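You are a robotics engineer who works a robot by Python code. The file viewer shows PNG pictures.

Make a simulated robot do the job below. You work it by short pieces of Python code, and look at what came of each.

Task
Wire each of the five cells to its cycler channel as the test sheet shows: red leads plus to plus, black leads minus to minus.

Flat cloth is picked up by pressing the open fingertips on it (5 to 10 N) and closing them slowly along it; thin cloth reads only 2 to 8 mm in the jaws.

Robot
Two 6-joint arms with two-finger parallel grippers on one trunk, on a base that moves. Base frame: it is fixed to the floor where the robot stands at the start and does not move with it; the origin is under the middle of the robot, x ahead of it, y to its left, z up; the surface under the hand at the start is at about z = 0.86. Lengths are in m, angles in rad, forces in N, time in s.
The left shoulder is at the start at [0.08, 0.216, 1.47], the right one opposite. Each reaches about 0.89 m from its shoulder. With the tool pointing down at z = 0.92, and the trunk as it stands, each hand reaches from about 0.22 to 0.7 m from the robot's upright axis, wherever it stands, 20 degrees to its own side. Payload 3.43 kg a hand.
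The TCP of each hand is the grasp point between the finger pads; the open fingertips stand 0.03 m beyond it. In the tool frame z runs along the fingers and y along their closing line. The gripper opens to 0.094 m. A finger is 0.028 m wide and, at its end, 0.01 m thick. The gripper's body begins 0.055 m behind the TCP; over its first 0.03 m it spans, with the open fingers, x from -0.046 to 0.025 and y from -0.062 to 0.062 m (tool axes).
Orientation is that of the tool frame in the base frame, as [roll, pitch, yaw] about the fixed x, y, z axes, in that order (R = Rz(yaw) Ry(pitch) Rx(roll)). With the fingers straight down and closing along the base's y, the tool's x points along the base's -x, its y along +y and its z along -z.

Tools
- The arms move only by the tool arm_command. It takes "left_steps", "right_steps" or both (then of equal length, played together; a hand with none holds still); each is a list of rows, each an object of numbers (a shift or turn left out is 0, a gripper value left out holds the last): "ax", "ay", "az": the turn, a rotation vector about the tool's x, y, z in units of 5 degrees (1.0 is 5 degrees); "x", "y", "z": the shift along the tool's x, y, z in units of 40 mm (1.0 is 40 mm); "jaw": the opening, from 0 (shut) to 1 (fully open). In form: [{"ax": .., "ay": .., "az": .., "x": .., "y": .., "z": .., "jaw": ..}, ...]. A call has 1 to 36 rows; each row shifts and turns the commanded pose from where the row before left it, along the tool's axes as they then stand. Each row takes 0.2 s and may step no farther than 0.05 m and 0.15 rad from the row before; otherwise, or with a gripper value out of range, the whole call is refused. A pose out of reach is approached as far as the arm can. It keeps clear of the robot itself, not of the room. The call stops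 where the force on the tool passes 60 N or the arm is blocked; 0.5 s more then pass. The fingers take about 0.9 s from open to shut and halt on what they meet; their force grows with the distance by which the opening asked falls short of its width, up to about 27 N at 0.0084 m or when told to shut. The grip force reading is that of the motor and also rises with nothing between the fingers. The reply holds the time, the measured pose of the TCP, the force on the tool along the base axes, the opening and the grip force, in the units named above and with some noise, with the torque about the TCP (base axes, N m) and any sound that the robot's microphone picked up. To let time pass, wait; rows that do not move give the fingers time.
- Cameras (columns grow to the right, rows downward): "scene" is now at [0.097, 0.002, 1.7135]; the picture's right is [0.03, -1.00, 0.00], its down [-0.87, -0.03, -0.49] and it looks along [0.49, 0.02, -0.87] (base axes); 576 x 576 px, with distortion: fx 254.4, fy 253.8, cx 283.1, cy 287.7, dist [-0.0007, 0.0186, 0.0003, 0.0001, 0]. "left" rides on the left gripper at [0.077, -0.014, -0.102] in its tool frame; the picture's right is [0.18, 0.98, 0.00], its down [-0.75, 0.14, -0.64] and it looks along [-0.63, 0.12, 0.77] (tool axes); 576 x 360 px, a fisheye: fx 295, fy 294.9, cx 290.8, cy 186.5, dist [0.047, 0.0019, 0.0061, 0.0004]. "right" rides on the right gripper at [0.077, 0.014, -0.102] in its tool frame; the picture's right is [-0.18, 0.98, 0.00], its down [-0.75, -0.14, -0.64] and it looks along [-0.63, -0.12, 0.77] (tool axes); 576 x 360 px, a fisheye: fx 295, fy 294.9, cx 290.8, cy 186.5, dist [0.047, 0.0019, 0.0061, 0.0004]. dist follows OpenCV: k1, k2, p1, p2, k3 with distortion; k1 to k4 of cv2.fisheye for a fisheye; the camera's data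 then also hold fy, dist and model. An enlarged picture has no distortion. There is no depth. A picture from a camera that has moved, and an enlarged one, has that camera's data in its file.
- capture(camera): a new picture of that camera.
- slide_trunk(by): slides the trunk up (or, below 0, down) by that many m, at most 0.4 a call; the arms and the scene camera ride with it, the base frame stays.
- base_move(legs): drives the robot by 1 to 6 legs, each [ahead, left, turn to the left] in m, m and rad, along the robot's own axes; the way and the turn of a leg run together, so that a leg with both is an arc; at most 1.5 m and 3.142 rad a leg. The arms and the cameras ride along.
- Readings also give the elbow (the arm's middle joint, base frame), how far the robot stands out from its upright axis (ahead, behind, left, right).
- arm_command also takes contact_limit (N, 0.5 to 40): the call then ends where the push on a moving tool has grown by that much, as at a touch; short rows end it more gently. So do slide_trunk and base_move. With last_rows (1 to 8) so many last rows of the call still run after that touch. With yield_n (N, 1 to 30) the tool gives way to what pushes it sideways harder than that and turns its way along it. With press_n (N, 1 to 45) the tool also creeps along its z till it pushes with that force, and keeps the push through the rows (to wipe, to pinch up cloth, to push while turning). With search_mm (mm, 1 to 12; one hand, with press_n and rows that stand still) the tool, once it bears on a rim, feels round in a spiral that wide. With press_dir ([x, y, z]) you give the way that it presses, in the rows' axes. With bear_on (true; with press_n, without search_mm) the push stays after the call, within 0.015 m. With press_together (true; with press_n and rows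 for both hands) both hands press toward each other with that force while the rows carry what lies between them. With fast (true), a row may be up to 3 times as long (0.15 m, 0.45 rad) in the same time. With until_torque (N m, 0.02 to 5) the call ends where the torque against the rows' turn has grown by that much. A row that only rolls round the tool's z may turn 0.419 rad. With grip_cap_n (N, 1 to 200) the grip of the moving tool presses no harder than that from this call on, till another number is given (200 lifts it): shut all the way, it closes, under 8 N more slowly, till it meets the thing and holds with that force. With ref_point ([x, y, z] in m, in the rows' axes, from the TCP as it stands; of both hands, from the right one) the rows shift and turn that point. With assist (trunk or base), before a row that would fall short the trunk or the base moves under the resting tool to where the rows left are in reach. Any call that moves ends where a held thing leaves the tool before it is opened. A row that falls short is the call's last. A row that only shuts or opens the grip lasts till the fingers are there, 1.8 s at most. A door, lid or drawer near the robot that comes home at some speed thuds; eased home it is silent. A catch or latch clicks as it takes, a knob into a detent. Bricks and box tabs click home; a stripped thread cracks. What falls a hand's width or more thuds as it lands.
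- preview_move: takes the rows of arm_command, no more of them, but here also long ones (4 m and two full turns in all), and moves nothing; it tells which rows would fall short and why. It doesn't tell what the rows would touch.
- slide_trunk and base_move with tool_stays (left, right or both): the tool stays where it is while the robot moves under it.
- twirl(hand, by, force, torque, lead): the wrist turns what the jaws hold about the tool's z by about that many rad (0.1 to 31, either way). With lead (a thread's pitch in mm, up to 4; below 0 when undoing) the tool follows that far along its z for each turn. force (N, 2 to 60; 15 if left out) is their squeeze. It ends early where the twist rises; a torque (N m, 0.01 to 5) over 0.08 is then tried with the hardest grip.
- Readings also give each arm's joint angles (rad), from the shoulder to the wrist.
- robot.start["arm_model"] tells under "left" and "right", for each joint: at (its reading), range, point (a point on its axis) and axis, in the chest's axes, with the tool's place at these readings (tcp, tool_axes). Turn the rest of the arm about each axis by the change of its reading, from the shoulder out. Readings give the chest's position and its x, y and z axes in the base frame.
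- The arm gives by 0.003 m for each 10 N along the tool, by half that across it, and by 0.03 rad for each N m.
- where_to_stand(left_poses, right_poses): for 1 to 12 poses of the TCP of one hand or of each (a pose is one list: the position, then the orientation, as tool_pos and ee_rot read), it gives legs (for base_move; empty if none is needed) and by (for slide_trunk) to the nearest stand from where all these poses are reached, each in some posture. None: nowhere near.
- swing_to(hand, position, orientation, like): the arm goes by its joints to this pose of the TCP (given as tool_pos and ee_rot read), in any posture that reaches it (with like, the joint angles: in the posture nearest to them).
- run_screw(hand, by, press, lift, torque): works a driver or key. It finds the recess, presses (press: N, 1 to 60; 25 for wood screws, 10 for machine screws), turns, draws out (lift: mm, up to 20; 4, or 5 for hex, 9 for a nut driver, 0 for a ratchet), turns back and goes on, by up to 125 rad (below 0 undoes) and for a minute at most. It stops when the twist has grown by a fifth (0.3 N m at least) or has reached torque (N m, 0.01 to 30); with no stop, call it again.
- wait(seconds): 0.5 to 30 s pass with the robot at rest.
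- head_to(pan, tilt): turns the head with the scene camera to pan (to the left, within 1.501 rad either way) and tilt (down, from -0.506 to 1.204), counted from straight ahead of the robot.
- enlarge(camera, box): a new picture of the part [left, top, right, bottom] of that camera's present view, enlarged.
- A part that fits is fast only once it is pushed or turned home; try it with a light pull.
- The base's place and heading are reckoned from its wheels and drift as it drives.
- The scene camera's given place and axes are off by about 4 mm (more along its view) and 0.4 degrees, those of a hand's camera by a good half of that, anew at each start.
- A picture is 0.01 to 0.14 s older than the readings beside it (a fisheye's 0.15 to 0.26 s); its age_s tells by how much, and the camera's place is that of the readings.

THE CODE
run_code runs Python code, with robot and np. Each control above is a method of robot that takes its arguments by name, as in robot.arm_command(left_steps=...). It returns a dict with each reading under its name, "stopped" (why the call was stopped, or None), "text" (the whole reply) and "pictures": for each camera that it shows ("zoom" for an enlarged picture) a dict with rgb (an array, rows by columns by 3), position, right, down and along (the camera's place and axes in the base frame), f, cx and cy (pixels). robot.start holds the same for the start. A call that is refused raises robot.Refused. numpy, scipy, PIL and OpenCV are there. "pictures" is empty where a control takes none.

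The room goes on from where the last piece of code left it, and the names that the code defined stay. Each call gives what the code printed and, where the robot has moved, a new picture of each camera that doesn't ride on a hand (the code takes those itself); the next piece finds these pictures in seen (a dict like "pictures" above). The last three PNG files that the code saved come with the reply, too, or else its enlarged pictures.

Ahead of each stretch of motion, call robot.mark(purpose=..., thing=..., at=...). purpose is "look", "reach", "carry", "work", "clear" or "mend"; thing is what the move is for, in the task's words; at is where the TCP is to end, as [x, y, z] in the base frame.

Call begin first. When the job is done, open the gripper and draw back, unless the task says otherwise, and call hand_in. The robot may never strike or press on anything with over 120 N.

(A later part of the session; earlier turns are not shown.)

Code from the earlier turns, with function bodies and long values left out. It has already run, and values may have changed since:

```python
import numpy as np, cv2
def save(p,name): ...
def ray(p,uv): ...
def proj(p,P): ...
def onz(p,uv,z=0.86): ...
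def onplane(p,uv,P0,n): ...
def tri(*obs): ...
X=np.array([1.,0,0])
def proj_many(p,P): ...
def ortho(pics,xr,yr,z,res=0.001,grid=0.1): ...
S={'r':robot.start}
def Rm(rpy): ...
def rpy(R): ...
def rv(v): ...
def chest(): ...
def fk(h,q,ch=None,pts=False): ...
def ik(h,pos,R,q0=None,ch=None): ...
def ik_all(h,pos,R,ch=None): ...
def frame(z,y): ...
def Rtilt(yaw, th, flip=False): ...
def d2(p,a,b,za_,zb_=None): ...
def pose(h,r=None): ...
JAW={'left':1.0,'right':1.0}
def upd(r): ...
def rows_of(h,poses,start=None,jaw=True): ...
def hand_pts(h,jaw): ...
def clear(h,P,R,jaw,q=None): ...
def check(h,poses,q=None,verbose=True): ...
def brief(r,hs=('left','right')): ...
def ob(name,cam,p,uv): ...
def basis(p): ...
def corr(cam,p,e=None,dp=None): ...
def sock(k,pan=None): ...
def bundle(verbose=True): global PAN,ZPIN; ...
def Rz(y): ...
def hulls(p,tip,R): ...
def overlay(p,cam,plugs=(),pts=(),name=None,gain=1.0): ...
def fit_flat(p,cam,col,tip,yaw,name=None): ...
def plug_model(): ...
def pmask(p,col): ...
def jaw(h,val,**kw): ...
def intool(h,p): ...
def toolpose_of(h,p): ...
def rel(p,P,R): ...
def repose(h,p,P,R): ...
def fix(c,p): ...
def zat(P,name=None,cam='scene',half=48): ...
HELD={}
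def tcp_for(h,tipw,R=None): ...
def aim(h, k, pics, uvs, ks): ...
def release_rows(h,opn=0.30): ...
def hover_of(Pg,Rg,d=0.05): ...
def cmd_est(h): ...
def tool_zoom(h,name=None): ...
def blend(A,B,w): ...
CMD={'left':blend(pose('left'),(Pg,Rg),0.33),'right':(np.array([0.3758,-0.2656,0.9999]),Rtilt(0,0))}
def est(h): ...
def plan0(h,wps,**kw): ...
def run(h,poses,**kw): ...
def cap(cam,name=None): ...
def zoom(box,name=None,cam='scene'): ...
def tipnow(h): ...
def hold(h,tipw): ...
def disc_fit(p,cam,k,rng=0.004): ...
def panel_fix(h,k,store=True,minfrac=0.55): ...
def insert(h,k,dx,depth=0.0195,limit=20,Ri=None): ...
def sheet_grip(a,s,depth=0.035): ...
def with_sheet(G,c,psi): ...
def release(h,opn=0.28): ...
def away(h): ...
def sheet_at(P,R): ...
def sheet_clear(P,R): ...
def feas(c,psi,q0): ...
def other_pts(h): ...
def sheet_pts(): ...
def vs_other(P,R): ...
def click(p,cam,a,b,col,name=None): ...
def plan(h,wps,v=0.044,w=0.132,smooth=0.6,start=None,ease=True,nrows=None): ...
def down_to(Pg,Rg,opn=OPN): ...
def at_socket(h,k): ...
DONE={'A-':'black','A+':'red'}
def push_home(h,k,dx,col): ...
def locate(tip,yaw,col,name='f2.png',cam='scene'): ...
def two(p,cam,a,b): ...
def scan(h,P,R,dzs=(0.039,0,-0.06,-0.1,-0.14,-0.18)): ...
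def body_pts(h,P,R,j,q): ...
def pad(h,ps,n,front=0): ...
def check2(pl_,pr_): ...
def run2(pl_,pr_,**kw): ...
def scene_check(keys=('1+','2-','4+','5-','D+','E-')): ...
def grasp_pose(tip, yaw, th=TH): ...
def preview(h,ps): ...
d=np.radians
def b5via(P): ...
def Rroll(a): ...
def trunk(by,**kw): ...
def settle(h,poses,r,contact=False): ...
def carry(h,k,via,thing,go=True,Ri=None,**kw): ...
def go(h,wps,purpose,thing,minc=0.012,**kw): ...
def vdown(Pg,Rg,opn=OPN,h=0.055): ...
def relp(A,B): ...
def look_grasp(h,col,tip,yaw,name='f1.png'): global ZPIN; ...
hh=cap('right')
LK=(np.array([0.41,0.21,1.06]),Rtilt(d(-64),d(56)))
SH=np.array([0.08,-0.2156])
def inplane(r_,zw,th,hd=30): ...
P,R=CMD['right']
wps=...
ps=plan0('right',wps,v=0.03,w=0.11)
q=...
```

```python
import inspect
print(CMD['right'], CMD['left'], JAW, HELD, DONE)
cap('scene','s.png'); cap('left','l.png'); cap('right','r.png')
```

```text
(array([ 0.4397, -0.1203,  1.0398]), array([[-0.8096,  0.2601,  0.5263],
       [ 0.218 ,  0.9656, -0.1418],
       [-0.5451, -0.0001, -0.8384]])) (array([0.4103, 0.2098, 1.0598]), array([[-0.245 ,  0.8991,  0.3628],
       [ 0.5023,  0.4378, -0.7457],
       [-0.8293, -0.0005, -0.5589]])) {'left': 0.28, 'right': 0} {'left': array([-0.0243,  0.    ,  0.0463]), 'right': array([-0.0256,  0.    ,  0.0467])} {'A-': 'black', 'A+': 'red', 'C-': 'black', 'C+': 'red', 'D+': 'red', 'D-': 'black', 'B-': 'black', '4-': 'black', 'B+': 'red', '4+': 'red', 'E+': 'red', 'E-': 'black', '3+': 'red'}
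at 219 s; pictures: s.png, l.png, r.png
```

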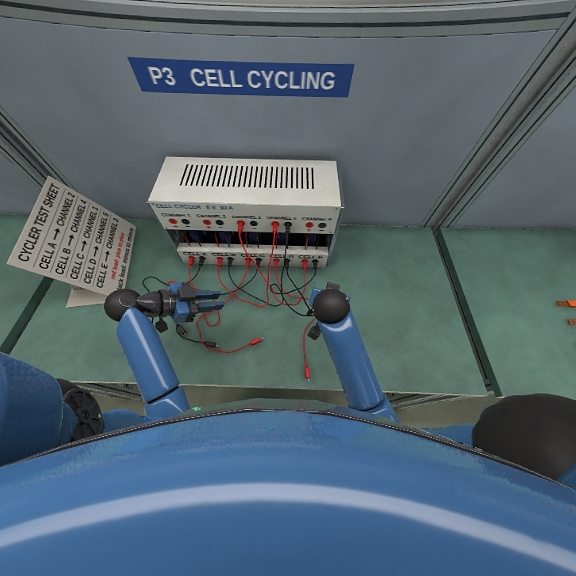

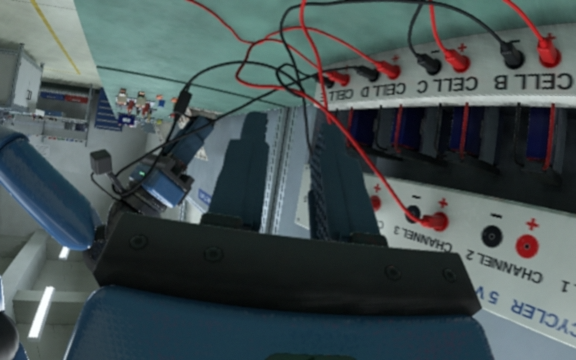

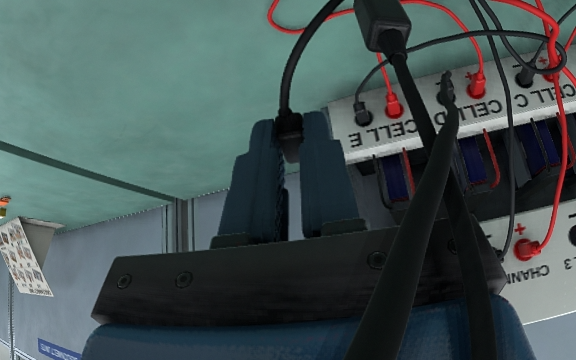

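```python
z=zoom([60,60,260,240],'lz.png','left')
z2=zoom([230,215,380,365],'sz.png','scene')
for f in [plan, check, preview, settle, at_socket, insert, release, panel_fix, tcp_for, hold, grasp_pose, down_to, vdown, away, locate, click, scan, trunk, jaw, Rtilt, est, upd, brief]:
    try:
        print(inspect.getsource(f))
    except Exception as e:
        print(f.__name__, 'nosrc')
```

```text
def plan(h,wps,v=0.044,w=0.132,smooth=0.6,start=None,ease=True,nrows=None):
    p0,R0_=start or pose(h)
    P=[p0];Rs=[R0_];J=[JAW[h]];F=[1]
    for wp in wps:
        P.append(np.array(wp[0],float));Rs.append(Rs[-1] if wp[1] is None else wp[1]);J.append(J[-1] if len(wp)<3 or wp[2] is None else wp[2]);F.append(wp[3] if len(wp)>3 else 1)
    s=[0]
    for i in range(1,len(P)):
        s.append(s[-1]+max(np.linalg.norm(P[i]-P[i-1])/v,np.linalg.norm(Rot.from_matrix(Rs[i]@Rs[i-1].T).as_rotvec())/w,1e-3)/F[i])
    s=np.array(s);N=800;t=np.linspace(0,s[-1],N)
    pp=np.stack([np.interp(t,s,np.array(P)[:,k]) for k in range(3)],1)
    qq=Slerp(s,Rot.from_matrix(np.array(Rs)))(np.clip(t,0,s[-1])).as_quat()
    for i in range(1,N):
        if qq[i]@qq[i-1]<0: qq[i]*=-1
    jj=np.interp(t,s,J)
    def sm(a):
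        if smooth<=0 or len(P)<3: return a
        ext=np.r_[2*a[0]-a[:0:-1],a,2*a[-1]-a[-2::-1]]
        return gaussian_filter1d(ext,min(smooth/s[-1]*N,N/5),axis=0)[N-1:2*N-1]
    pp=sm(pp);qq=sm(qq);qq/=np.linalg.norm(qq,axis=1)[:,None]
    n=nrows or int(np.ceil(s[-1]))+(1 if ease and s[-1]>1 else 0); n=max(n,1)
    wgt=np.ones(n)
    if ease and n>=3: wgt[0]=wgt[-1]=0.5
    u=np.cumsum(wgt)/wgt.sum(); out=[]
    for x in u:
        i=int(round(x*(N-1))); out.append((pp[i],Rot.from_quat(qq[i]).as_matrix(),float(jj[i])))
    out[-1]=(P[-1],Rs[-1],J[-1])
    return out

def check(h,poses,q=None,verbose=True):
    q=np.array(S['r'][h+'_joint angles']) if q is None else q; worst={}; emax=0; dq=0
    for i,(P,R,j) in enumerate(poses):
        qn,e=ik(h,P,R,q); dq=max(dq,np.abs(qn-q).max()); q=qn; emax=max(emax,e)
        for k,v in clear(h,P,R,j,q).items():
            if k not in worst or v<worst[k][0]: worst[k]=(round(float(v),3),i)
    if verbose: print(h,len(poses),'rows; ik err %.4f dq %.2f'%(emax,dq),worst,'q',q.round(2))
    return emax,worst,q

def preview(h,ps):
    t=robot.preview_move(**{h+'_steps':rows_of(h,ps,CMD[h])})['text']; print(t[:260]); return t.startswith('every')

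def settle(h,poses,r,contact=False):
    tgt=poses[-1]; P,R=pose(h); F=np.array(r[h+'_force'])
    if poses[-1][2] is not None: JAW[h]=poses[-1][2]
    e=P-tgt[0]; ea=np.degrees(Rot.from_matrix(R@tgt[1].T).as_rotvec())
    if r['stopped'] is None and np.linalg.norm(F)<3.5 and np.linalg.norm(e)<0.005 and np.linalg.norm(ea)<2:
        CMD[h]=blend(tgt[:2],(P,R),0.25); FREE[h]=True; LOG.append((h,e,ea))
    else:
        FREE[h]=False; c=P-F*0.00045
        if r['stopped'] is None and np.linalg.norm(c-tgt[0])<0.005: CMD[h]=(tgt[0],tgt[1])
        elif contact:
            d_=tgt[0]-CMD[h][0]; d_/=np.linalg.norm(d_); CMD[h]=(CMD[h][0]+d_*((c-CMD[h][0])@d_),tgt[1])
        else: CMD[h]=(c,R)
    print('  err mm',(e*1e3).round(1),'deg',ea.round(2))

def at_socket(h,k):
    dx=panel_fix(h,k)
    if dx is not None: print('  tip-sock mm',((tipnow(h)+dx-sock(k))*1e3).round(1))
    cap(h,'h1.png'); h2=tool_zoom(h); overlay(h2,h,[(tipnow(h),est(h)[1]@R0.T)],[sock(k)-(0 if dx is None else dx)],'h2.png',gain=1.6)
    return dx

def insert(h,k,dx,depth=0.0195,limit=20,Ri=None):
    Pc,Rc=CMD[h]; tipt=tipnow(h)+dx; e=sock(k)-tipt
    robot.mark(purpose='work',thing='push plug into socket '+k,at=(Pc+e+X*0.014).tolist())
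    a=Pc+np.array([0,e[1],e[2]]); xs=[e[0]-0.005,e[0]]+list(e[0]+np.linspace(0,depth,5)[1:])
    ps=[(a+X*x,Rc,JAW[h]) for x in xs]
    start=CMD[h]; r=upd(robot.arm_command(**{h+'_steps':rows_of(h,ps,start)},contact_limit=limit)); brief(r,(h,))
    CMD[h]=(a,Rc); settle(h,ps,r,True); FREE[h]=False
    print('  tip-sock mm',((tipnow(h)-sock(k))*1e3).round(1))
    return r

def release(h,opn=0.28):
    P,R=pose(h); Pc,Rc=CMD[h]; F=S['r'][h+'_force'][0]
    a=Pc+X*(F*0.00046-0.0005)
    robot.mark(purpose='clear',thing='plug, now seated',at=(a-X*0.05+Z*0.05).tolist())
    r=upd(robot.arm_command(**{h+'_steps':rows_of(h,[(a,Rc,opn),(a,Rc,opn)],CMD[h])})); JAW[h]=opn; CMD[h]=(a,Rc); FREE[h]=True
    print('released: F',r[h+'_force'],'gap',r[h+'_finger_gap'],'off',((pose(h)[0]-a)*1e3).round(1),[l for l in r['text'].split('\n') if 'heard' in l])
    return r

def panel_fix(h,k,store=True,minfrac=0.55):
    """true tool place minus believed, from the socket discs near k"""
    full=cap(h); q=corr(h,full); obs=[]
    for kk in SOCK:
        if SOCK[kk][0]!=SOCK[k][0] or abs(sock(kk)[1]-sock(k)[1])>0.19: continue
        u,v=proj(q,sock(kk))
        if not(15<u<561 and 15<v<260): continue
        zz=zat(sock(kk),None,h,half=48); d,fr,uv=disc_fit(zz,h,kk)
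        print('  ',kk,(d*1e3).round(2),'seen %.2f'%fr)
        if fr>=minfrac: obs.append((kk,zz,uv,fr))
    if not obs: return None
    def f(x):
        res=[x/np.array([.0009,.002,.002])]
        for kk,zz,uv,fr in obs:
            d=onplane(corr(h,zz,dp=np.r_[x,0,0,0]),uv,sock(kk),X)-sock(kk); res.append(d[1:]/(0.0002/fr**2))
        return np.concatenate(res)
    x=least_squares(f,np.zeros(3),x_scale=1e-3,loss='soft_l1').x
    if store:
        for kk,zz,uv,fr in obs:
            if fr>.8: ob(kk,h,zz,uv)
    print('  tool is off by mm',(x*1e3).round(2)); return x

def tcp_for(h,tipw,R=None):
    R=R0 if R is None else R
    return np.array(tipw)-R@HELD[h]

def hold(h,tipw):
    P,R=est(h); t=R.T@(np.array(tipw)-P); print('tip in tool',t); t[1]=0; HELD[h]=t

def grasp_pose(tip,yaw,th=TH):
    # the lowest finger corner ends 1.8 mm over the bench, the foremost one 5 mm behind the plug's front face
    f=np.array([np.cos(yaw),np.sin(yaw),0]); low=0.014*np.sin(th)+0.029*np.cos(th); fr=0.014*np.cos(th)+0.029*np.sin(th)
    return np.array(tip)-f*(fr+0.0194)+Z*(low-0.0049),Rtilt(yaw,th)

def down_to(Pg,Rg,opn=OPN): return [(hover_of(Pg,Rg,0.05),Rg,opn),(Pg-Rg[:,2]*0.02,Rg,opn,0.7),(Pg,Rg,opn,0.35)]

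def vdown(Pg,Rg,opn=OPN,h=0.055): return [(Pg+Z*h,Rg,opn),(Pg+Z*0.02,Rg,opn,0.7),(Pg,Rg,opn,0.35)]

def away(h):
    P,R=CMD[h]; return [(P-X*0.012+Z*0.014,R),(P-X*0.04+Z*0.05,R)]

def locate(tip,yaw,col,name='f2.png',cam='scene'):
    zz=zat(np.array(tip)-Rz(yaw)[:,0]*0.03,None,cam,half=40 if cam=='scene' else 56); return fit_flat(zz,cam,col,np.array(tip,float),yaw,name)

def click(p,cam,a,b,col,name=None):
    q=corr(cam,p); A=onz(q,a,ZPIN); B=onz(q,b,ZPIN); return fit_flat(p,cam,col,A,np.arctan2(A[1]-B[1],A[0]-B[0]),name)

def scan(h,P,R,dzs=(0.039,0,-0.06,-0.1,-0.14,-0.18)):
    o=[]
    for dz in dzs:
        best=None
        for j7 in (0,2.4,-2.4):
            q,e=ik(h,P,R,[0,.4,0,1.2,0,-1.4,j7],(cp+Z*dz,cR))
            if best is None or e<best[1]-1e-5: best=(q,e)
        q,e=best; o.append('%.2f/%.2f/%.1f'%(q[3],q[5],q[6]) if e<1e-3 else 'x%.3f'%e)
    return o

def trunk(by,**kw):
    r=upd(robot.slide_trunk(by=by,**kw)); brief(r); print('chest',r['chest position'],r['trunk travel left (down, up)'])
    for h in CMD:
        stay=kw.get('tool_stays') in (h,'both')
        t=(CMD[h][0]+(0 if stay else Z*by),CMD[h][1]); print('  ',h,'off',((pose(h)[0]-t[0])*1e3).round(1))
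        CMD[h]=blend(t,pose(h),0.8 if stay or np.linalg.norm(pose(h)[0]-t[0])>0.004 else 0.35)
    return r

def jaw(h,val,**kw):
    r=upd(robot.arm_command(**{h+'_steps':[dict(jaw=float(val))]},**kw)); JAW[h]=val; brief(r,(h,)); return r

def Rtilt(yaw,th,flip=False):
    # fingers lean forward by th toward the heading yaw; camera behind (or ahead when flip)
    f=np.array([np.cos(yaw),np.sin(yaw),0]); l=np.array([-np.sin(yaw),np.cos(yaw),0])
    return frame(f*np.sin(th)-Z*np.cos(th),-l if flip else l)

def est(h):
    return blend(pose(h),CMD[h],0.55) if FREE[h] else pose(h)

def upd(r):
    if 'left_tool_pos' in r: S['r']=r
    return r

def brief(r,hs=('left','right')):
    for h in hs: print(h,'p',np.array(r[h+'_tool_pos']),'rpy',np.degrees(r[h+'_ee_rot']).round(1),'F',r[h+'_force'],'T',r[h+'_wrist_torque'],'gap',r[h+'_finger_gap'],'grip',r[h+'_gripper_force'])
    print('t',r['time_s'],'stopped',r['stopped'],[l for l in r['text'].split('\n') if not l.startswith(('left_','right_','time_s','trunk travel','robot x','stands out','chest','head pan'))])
at 219 s; pictures: lz.png, sz.png
```

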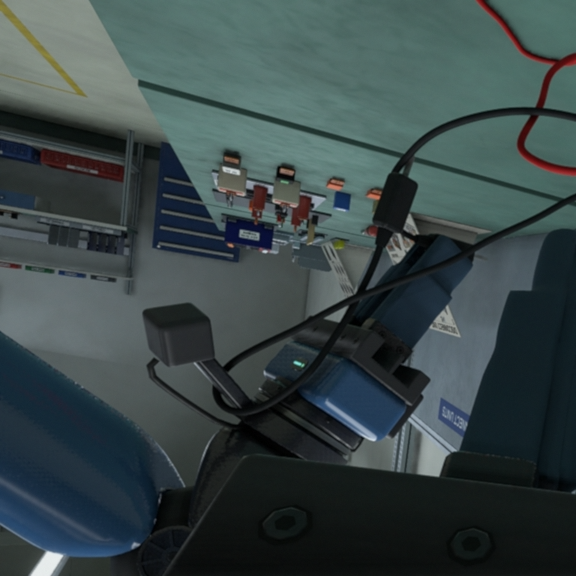

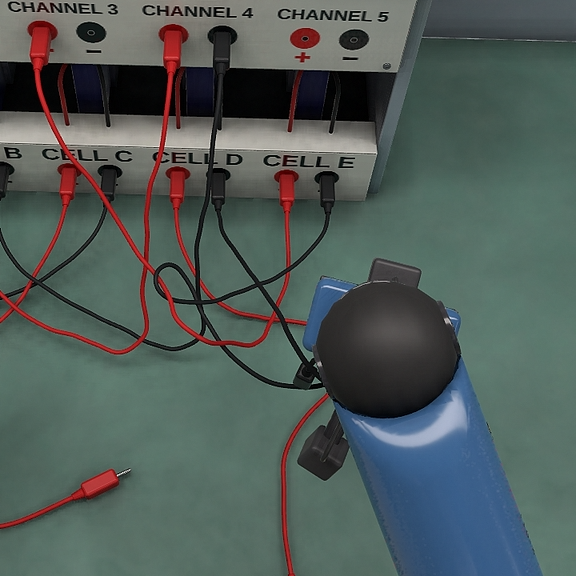

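```python
P,R=CMD['right']
wps=[(P+np.array([.012,.01,.012]),Rtilt(d(-2),d(50))),inplane(.225,1.13,70),inplane(.225,1.07,86),inplane(.225,1.00,102)]
for w_ in wps: print(w_[0], 'cam', w_[0]+w_[1]@np.array([0.077,0.014,-0.102]))
ps=plan0('right',wps,v=0.03,w=0.11); check('right',ps); preview('right',ps)
for i,(p_,R_,j) in enumerate(ps):
    print(i,p_.round(3),'tilt %.0f'%np.degrees(np.arccos(-R_[2,2])),'cam',(p_+R_@np.array([0.077,0.014,-0.102])).round(3),'stalk-D %.3f'%np.linalg.norm(p_+R_@np.array([0.05,0.01,-0.125])-sock('D-')), 'plug-E %.3f'%np.linalg.norm(p_-sock('E-')))
```

```text
[ 0.4517 -0.1103  1.0518] cam [ 0.3247 -0.0918  1.0584]
[ 0.4417 -0.0068  1.0599] cam [ 0.3289 -0.0557  1.0224]
[ 0.452  -0.0008  1.0557] cam [ 0.3522 -0.0423  0.986 ]
[ 0.4485 -0.0028  1.0426] cam [ 0.369  -0.0326  0.9461]
right 16 rows; ik err 0.0000 dq 0.18 {'table': (0.06, 15), 'cycler': (0.184, 3), 'sheet': (0.593, 14)} q [-0.53 -0.33  0.    1.71  0.01  0.4  -0.01]
every row is in reach
0 [ 0.441 -0.119  1.042] tilt 35 cam [ 0.326 -0.078  1.08 ] stalk-D 0.405 plug-E 0.266
1 [ 0.445 -0.116  1.045] tilt 40 cam [ 0.324 -0.082  1.073] stalk-D 0.406 plug-E 0.265
2 [ 0.448 -0.113  1.048] tilt 45 cam [ 0.324 -0.086  1.066] stalk-D 0.406 plug-E 0.264
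3 [ 0.45  -0.107  1.051] tilt 49 cam [ 0.323 -0.089  1.059] stalk-D 0.406 plug-E 0.263
4 [ 0.45  -0.094  1.053] tilt 53 cam [ 0.322 -0.087  1.053] stalk-D 0.405 plug-E 0.265
5 [ 0.449 -0.077  1.054] tilt 56 cam [ 0.32  -0.081  1.047] stalk-D 0.404 plug-E 0.268
6 [ 0.447 -0.061  1.056] tilt 60 cam [ 0.32  -0.076  1.041] stalk-D 0.402 plug-E 0.273
7 [ 0.445 -0.044  1.057] tilt 63 cam [ 0.321 -0.07   1.035] stalk-D 0.398 plug-E 0.278
8 [ 0.444 -0.027  1.058] tilt 66 cam [ 0.324 -0.064  1.029] stalk-D 0.393 plug-E 0.284
9 [ 0.443 -0.013  1.059] tilt 70 cam [ 0.328 -0.058  1.022] stalk-D 0.387 plug-E 0.290
10 [ 0.445 -0.006  1.059] tilt 75 cam [ 0.335 -0.052  1.011] stalk-D 0.377 plug-E 0.290
11 [ 0.449 -0.003  1.057] tilt 81 cam [ 0.344 -0.047  0.997] stalk-D 0.366 plug-E 0.287
12 [ 0.451 -0.002  1.054] tilt 87 cam [ 0.352 -0.042  0.983] stalk-D 0.354 plug-E 0.285
13 [ 0.45  -0.002  1.05 ] tilt 93 cam [ 0.359 -0.039  0.968] stalk-D 0.345 plug-E 0.283
14 [ 0.449 -0.002  1.045] tilt 99 cam [ 0.365 -0.035  0.953] stalk-D 0.336 plug-E 0.281
15 [ 0.449 -0.003  1.043] tilt 102 cam [ 0.369 -0.033  0.946] stalk-D 0.331 plug-E 0.280
at 219 s; pictures: scene
```

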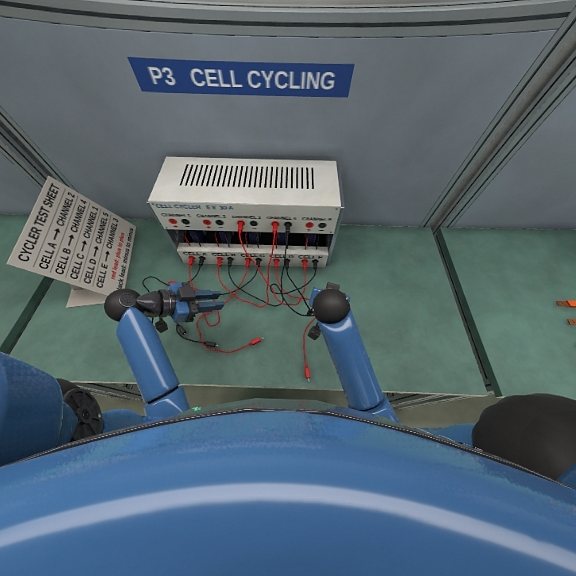

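```python
robot.mark(purpose='mend',thing="shed cell D's black lead off the right camera stalk",at=wps[-1][0].tolist())
ps1=plan0('right',wps[:2],v=0.03,w=0.11); check('right',ps1)
r=run('right',ps1); print(r['right_joint angles'])
cap('right','r.png'); cap('left','l.png')
z=zat(CMD['right'][0]+CMD['right'][1]@np.array([0.06,0.014,-0.07]),'lz.png','left',half=120)
```

```text
right 11 rows; ik err 0.0000 dq 0.13 {'table': (0.138, 10), 'cycler': (0.184, 3), 'sheet': (0.603, 10)} q [-0.53 -0.36  0.    2.15 -0.01 -0.56  0.01]
right p [ 0.4409 -0.0079  1.0603] rpy [ 179.7   70.2 -150.1] F [0.1, 0.4, -0.1] T [-0.02, -0.02, 0.0] gap 0.0129 grip 27.2
t 221.5 stopped None ["right joints allow a turn about the tool's z of: [2.967, -2.967]"]
  err mm [-0.8 -1.1  0.4] deg [ 0.19 -0.11  0.24]
[-0.52, -0.365, 0.0, 2.149, 0.017, -0.559, -0.016]
at 222 s; pictures: scene, r.png, l.png, lz.png
```

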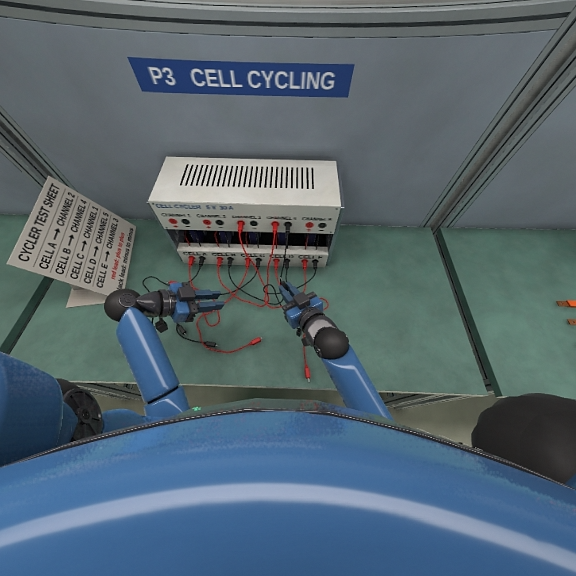

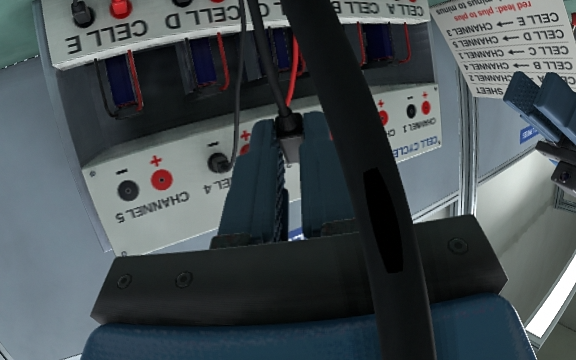

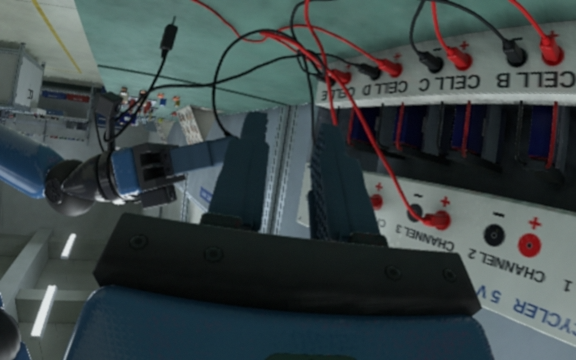

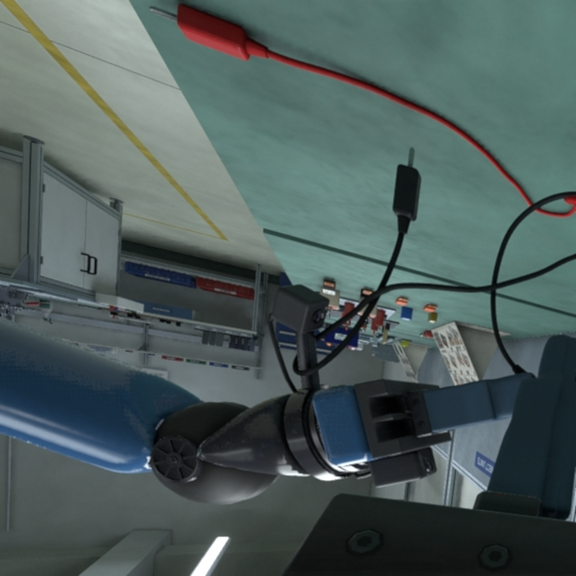

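```python
ps2=plan0('right',wps[2:],v=0.025,w=0.09); check('right',ps2); preview('right',ps2)
r=run('right',ps2); print(r['right_joint angles'])
cap('right','r.png'); cap('left','l.png')
z=zat(CMD['right'][0]+CMD['right'][1]@np.array([0.06,0.014,-0.07]),'lz.png','left',half=120)
```

```text
right 8 rows; ik err 0.0000 dq 0.15 {'table': (0.06, 7), 'cycler': (0.184, 3), 'sheet': (0.593, 6)} q [-0.53 -0.33  0.    1.71  0.01  0.4  -0.01]
every row is in reach
right p [ 0.4481 -0.0026  1.0431] rpy [-0.3 77.9 29.7] F [-0.1, -0.3, -0.5] T [-0.01, -0.01, -0.01] gap 0.0129 grip 26.4
t 226.6 stopped None ["right joints allow a turn about the tool's z of: [2.967, -2.967]"]
  err mm [-0.4  0.2  0.5] deg [ 0.02 -0.15 -0.04]
[-0.525, -0.323, 0.0, 1.705, 0.009, 0.4, -0.009]
at 227 s; pictures: scene, r.png, l.png, lz.png
```

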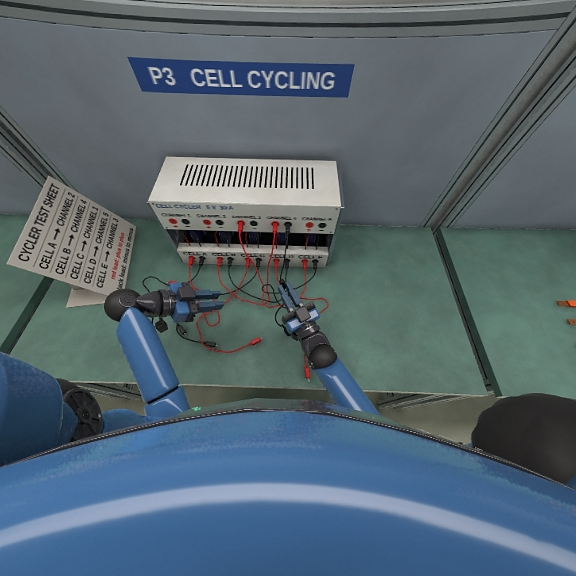

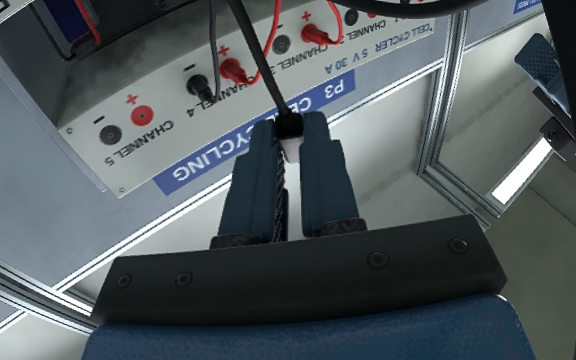

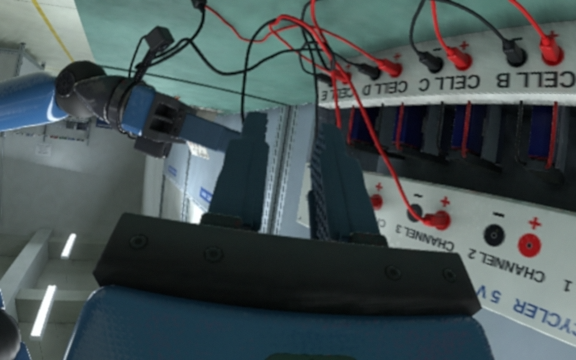

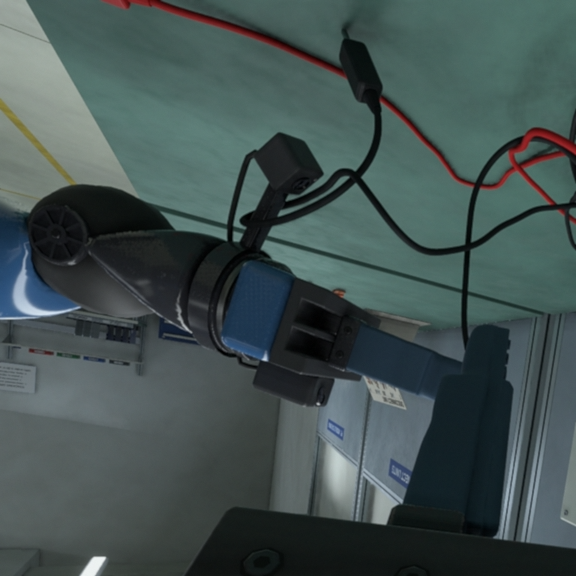

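```python
z=zoom([120,0,230,110],'lz.png','left')
z2=zoom([260,270,360,370],'sz.png','scene')
from PIL import Image
im=Image.open('lz.png').rotate(180); a=np.array(im).astype(float); a=np.clip(255*(a/255)**0.6,0,255).astype('uint8'); Image.fromarray(a).save('lz.png')
print(z['position'],z['right'],z['down'],z['along'],z['f'])
```

```text
[0.342  0.3184 1.0527] [ 0.8386  0.5228 -0.1532] [0.0782 0.1628 0.9836] [ 0.5391 -0.8368  0.0957] 1074.4
at 227 s; pictures: sz.png, lz.png
```

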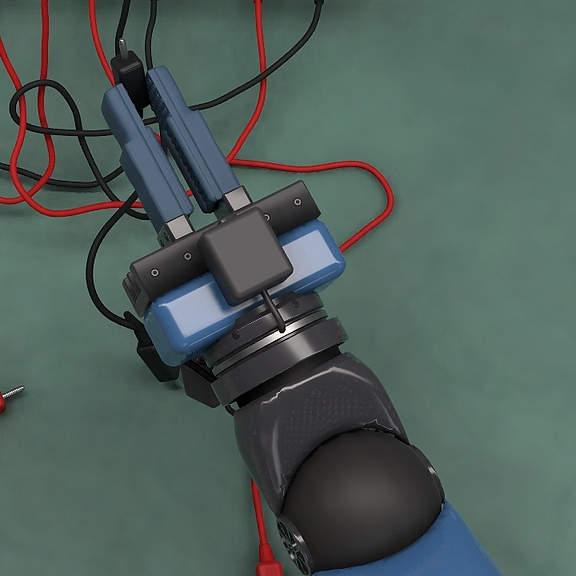

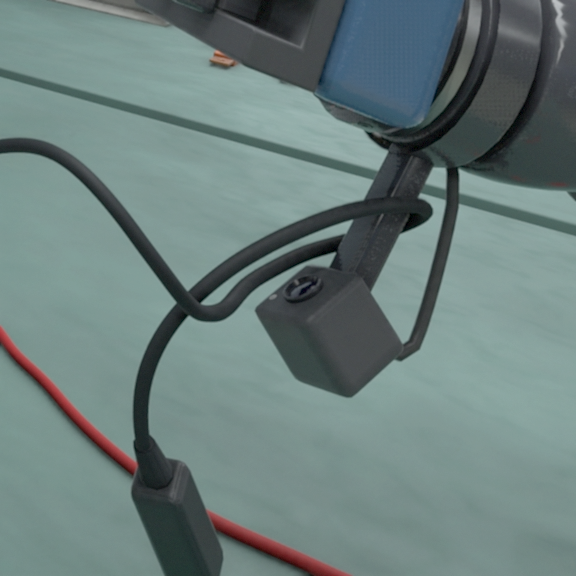

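```python
zl=z; zs=z2
ql=corr('left',zl); qs=corr('scene',zs)
def fl(u,v): return (575-u,575-v)
def ray(q,uv):
    v=np.array(q['along'])+np.array(q['right'])*(uv[0]-q['cx'])/q['f']+np.array(q['down'])*(uv[1]-q['cy'])/q['f']; return np.array(q['position']),v/np.linalg.norm(v)
def tri2(a,b):
    (p1,v1),(p2,v2)=a,b; A=np.stack([v1,-v2],1); t=np.linalg.lstsq(A,p2-p1,rcond=None)[0]; x1=p1+v1*t[0]; x2=p2+v2*t[1]; return (x1+x2)/2,np.linalg.norm(x1-x2)
Pr,Rr=est('right')
def show(n,x): print(n,x[0].round(4),'miss %.4f'%x[1],'tool',(Rr.T@(x[0]-Pr)).round(4))
show('plug top',tri2(ray(ql,fl(143,440)),ray(qs,(133,318))))
sc=[(135,195),(110,218),(95,245),(89,275),(93,298),(108,314),(128,324)]
for uv in [(10,145),(60,160),(110,210),(160,272),(190,303),(215,312),(245,285)]:
    best=None
    for i in range(len(sc)-1):
        for t in np.linspace(0,1,11):
            x=tri2(ray(ql,fl(*uv)),ray(qs,np.array(sc[i])*(1-t)+np.array(sc[i+1])*t))
            if best is None or x[1]<best[1]: best=x
    show(str(uv),best)
print('lens in left', np.array(fl(*proj(ql,Pr+Rr@np.array([0.077,0.014,-0.102])))))
rr=cap('right'); zr=zoom([300,0,576,180],'rz.png','right')
```

```text
plug top [0.3985 0.0079 0.9085] miss 0.0060 tool [ 0.1235  0.0342 -0.0651]
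(10, 145) [0.4369 0.0191 0.9722] miss 0.0001 tool [ 0.0693  0.0246 -0.0138]
(60, 160) [0.4203 0.0276 0.9745] miss 0.0003 tool [ 0.0649  0.0402 -0.0232]
(110, 210) [0.4057 0.0312 0.9674] miss 0.0004 tool [ 0.0696  0.0507 -0.0352]
(160, 272) [0.3926 0.0277 0.9558] miss 0.0004 tool [ 0.0783  0.0542 -0.0505]
(190, 303) [0.3867 0.0179 0.9478] miss 0.0001 tool [ 0.0839  0.0487 -0.062 ]
(215, 312) [0.3828 0.0102 0.9456] miss 0.0021 tool [ 0.0846  0.044  -0.0695]
(245, 285) [0.3778 0.0101 0.9548] miss 0.0047 tool [ 0.0747  0.0464 -0.0718]
lens in left [291.7802 279.2172]
at 227 s; pictures: rz.png
```

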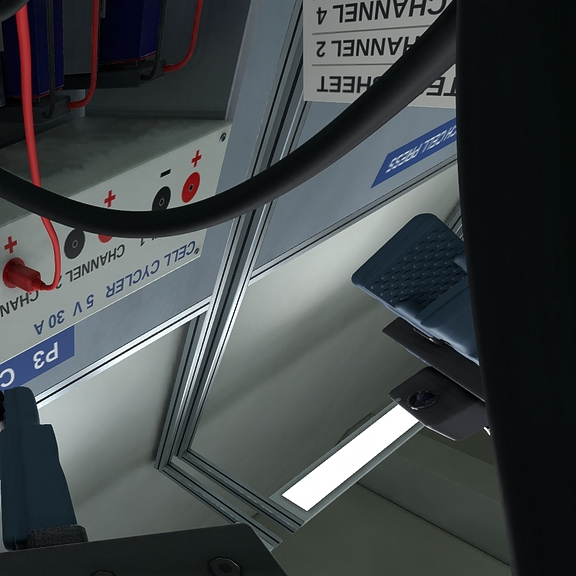

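```python
def ray(p,uv):
    fx=p['f']; fy=p.get('fy',fx); m=p.get('model'); x=(uv[0]-p['cx'])/fx; y=(uv[1]-p['cy'])/fy
    if m=='fisheye':
        td=np.hypot(x,y); k=p['dist']; th=td
        for _ in range(20): th=td/(1+k[0]*th**2+k[1]*th**4+k[2]*th**6+k[3]*th**8)
        c=np.array([x/max(td,1e-9)*np.sin(th),y/max(td,1e-9)*np.sin(th),np.cos(th)])
    else:
        if m=='radial':
            k=p['dist']; x0,y0=x,y
            for _ in range(30):
                r2=x*x+y*y; s=1+k[0]*r2+k[1]*r2**2+k[4]*r2**3
                x,y=(x0-2*k[2]*x*y-k[3]*(r2+2*x*x))/s,(y0-k[2]*(r2+2*y*y)-2*k[3]*x*y)/s
        c=np.array([x,y,1.0])
    v=c[0]*np.array(p['right'])+c[1]*np.array(p['down'])+c[2]*np.array(p['along'])
    return np.array(p['position'],float),v/np.linalg.norm(v)
for cam in ('scene','left'):
    p_=corr(cam,cap(cam)); o_,v_=ray(p_,(100,80)); print(cam,p_.get('model'),proj(p_,o_+v_*0.5))
import types,dis
mine={'show','sc','fl','tri2','zs','zl','ql','qs','z','z2','rr','zr','Pr','Rr','im','a','f','P','R','w_','p_','R_','j','i','t','x','uv','best','r'}
def gl(co):
    s={i.argval for i in dis.get_instructions(co) if i.opname=='LOAD_GLOBAL'}
    for c in co.co_consts:
        if isinstance(c,types.CodeType): s|=gl(c)
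    return s
for n_,f_ in list(globals().items()):
    if isinstance(f_,types.FunctionType) and f_.__globals__ is globals():
        u_=gl(f_.__code__)&mine
        if u_: print(n_,u_)
ST=np.array([0.055,0.01,-0.12]); DR=sock('D-')-X*0.047
def by_stalk(S_,yaw,th): R_=Rtilt(d(yaw),d(th)); return np.array(S_)-R_@ST,R_
wA=[inplane(.225,1.04,88),inplane(.225,1.085,68),by_stalk((0.335,-0.13,1.02),33,68),by_stalk((0.335,-0.225,1.01),42,72)]
psA=plan0('right',wA,v=0.035,w=0.11); e_,w_,qA=check('right',psA); preview('right',psA)
q_=np.array(S['r']['right_joint angles'])
for p_,R_,j_ in psA:
    q_,e_=ik('right',p_,R_,q_); print(p_.round(3),'S-D %.3f'%np.linalg.norm(p_+R_@ST-DR),q_.round(2))
wB=[by_stalk((0.335,-0.47,0.99),60,76)]
psB=plan('right',wB,start=psA[-1][:2],v=0.02,ease=False); check('right',psB,qA); print(psB[-1][0],np.linalg.norm(psB[-1][0]+psB[-1][1]@ST-DR))
```

```text
scene radial [100.  80.]
left fisheye [100.  80.]
show {'Rr', 'Pr'}
right 11 rows; ik err 0.0000 dq 0.40 {'table': (0.063, 0), 'cycler': (0.185, 2), 'sheet': (0.588, 2)} q [ 0.27 -0.37  0.    2.03  1.16 -1.06 -1.29]
every row is in reach
[ 0.449 -0.002  1.041] S-D 0.283 [-0.53 -0.33  0.    1.74  0.02  0.32 -0.02]
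[ 0.451 -0.002  1.036] S-D 0.290 [-0.53 -0.35  0.    1.81  0.03  0.16 -0.03]
[ 0.451 -0.002  1.031] S-D 0.297 [-0.53 -0.36  0.    1.87  0.37  0.01 -0.37]
[ 0.448 -0.003  1.024] S-D 0.306 [-0.53 -0.37  0.    1.92 -0.03 -0.14  0.03]
[ 0.444 -0.006  1.017] S-D 0.315 [-0.53 -0.37  0.    1.96 -0.01 -0.28  0.01]
[ 0.442 -0.012  1.012] S-D 0.321 [-0.5  -0.37  0.    2.    0.06 -0.41 -0.06]
[ 0.444 -0.033  1.016] S-D 0.327 [-0.4  -0.38  0.    2.05  0.3  -0.49 -0.32]
[ 0.448 -0.063  1.023] S-D 0.336 [-0.23 -0.4   0.    2.07  0.61 -0.6  -0.66]
[ 0.446 -0.096  1.026] S-D 0.351 [-0.03 -0.4   0.    2.07  0.9  -0.75 -0.98]
[ 0.442 -0.128  1.025] S-D 0.370 [ 0.17 -0.39  0.    2.05  1.1  -0.96 -1.21]
[ 0.439 -0.145  1.025] S-D 0.380 [ 0.27 -0.37  0.    2.03  1.16 -1.06 -1.29]
right 12 rows; ik err 0.0000 dq 0.11 {'table': (0.08, 11), 'cycler': (0.2, 0), 'sheet': (0.742, 0)} q [ 0.95  0.1   0.    1.49  1.31 -1.99 -1.66]
[ 0.4085 -0.3626  1.0143] 0.5585854090930379
at 227 s; pictures: scene
```

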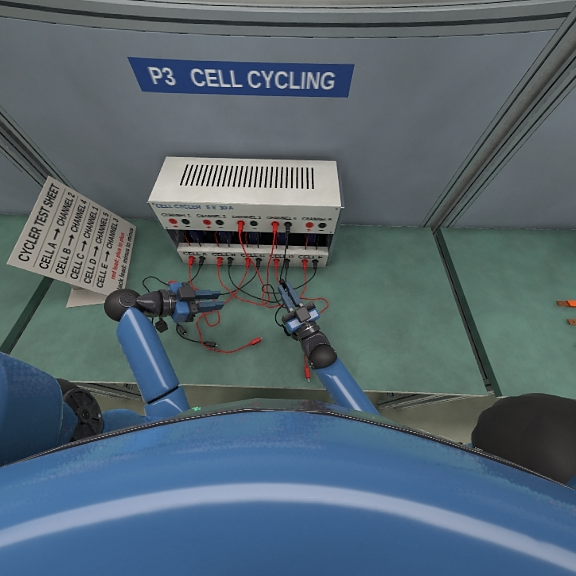

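```python
wA=[inplane(.225,1.045,88),inplane(.225,1.09,68),by_stalk((0.335,-0.13,1.02),32,68),by_stalk((0.335,-0.225,1.01),40,72)]
psA=plan0('right',wA,v=0.035,w=0.10); check('right',psA); preview('right',psA)
robot.mark(purpose='mend',thing="draw cell D's black lead off the right camera stalk",at=by_stalk((0.335,-0.47,0.99),48,76)[0].tolist())
r=run('right',psA); print(r['right_joint angles'])
cap('right','r.png')
z=zat(CMD['right'][0]+CMD['right'][1]@np.array([0.06,0.014,-0.07]),'lz.png','left',half=80)
Image.open('lz.png').rotate(180).save('lz.png')
z2=zoom([240,230,390,380],'sz.png','scene')
```

```text
right 12 rows; ik err 0.0000 dq 0.32 {'table': (0.064, 0), 'cycler': (0.184, 8), 'sheet': (0.59, 3)} q [ 0.27 -0.38  0.    2.03  1.15 -1.03 -1.27]
every row is in reach
right p [ 0.4421 -0.148   1.0267] rpy [ 179.8   72.5 -140.1] F [3.7, 2.5, -2.7] T [0.13, -0.19, 0.0] gap 0.0129 grip 27.0
t 229.5 stopped None ["right joints allow a turn about the tool's z of: [4.189, -1.745]"]
  err mm [0.2 0.4 1.5] deg [ 0.39 -0.37  0.05]
[0.274, -0.377, 0.0, 2.025, 1.164, -1.033, -1.285]
at 231 s; pictures: scene, r.png, lz.png, sz.png
```

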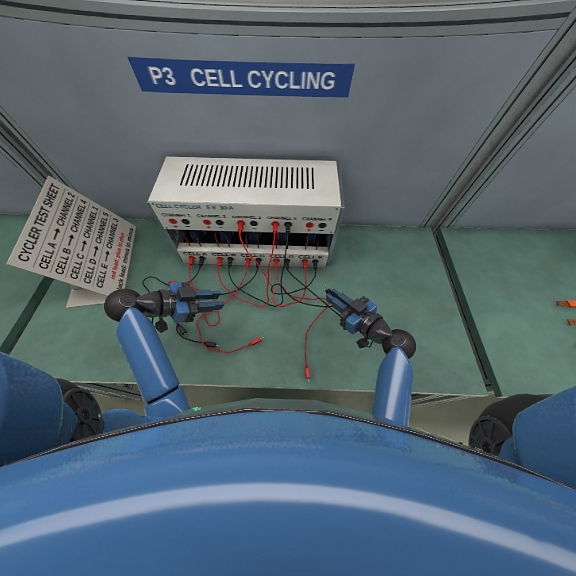

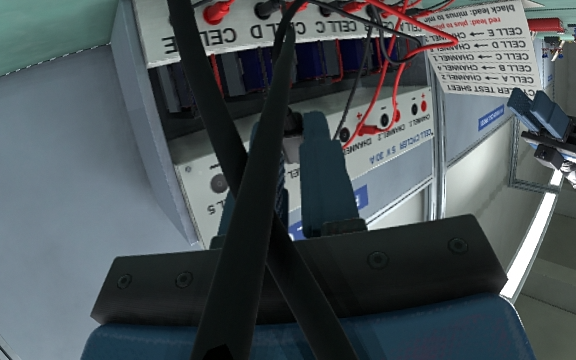

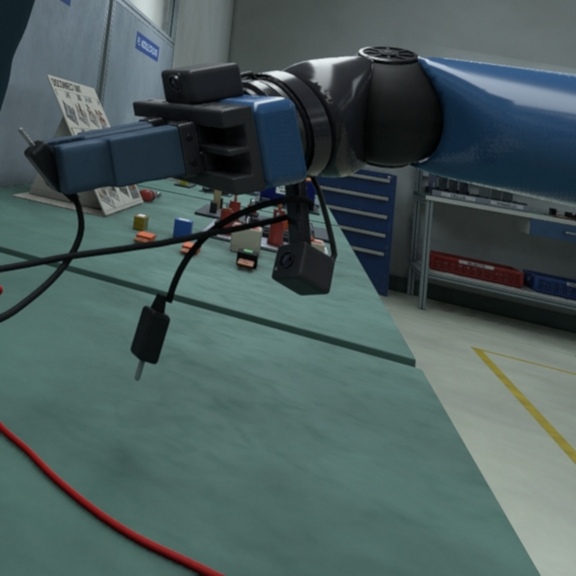

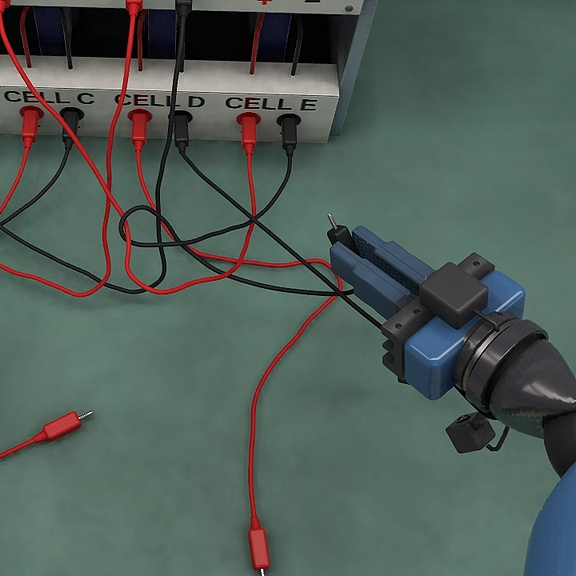

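```python
Pr,Rr=est('right')
z=zat(Pr+Rr@np.array([0.055,0.012,-0.10]),'lz.png','left',half=30)
im=Image.open('lz.png').rotate(180); a=np.array(im).astype(float); a=np.clip(255*(a/255)**0.55,0,255).astype('uint8'); Image.fromarray(a).save('lz.png')
z2=zat(Pr+Rr@np.array([0.055,0.012,-0.10]),'sz.png','scene',half=30)
im=Image.open('sz.png'); a=np.array(im).astype(float); a=np.clip(255*(a/255)**0.55,0,255).astype('uint8'); Image.fromarray(a).save('sz.png')
z3=zat(sock('D-')-X*0.02,'dz.png','scene',half=30)
print(z['position'],z['along'],z['f'])
```

```text
[0.3416 0.3183 1.0527] [ 0.5394 -0.8366  0.0956] 1971.3
at 232 s; pictures: lz.png, sz.png, dz.png
```

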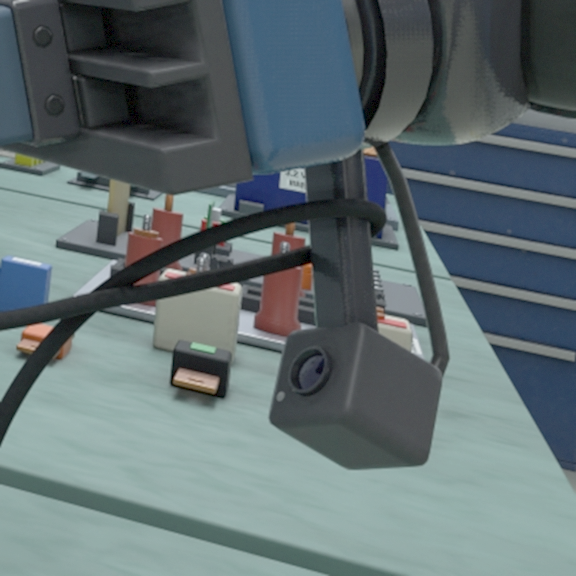

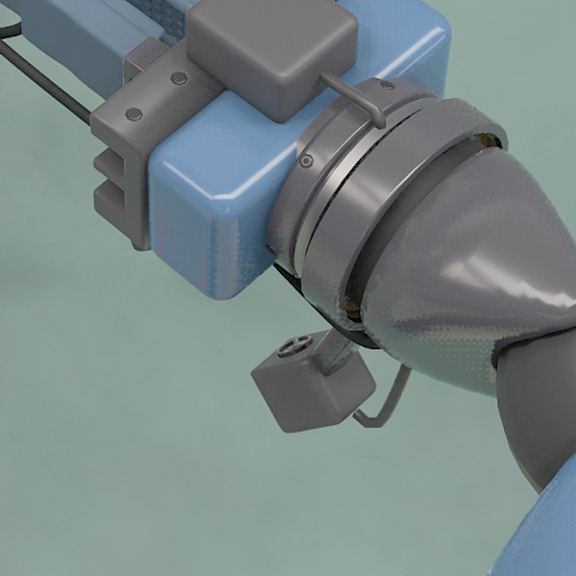

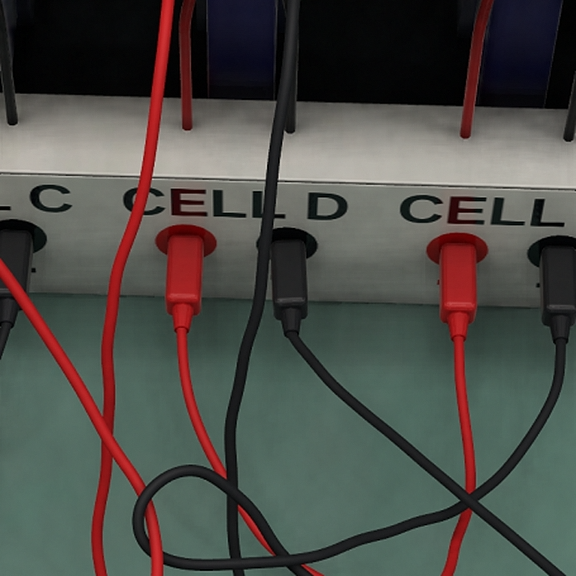

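```python
ql=corr('left',z); qs=corr('scene',z2)
Pn,ms=tri((ql,(575-345,575-207)),(qs,(352,338))); print(Pn,ms,Rr.T@(Pn-Pr))
print('lens',575-proj(ql,Pr+Rr@np.array([0.077,0.014,-0.102])),proj(qs,Pr+Rr@np.array([0.077,0.014,-0.102])))
def gam(n,g=0.55,rot=False):
    im=Image.open(n); im=im.rotate(180) if rot else im
    Image.fromarray(np.clip(255*(np.array(im)/255.)**g,0,255).astype('uint8')).save(n)
z4=zat(Pr+Rr@np.array([0.05,0,0.02]),'lz.png','left',half=40); gam('lz.png',rot=True)
z5=zoom([300,275,350,325],'sz.png'); gam('sz.png')
z6=zoom([220,0,400,140],'rz.png','right'); gam('rz.png',rot=True)
```

```text
[ 0.3314 -0.223   1.0192] [0.0022347911233478834, 0.002234791123347888] [ 0.047   0.0138 -0.1246]
lens [291.1612 364.1465] [286.2045 336.466 ]
at 232 s; pictures: lz.png, sz.png, rz.png
```

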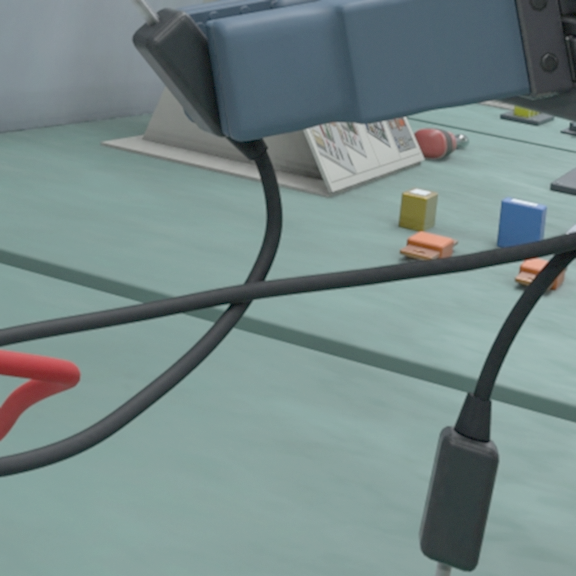

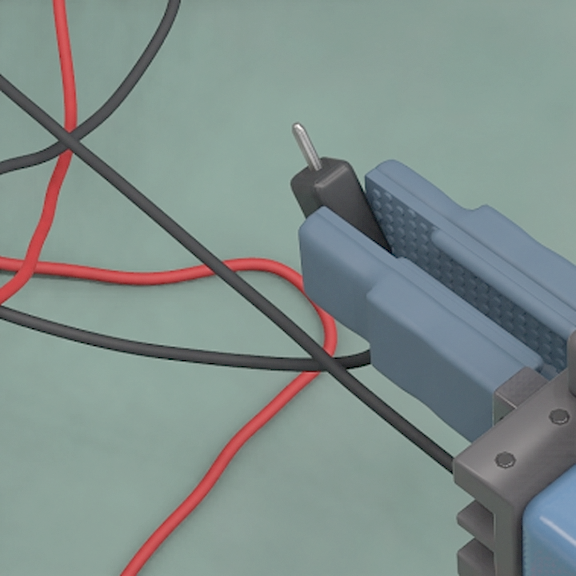

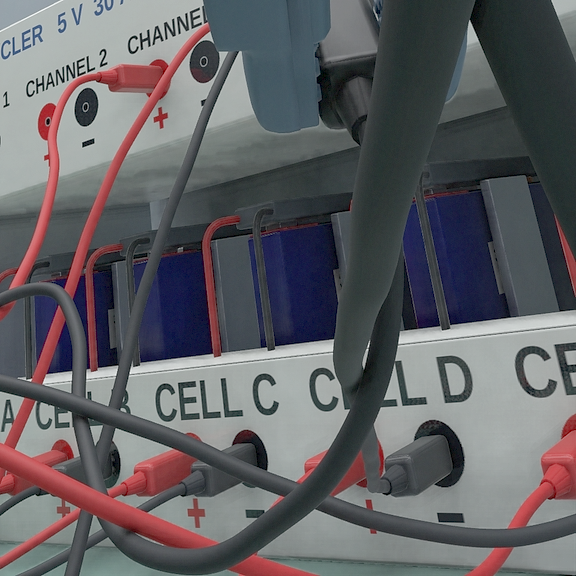

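```python
for _ in range(2):
    r=upd(robot.wait(seconds=1.0)); brief(r,('right',))
```

```text
right p [ 0.4417 -0.1496  1.0265] rpy [-180.    72.4 -139.9] F [3.1, 2.3, -1.2] T [0.1, -0.16, -0.03] gap 0.0129 grip 27.0
t 233.4 stopped None []
right p [ 0.4416 -0.1496  1.0265] rpy [-180.    72.4 -139.9] F [2.7, 1.7, -0.7] T [0.1, -0.16, -0.05] gap 0.0129 grip 27.1
t 234.4 stopped None []
at 234 s; pictures: scene
```

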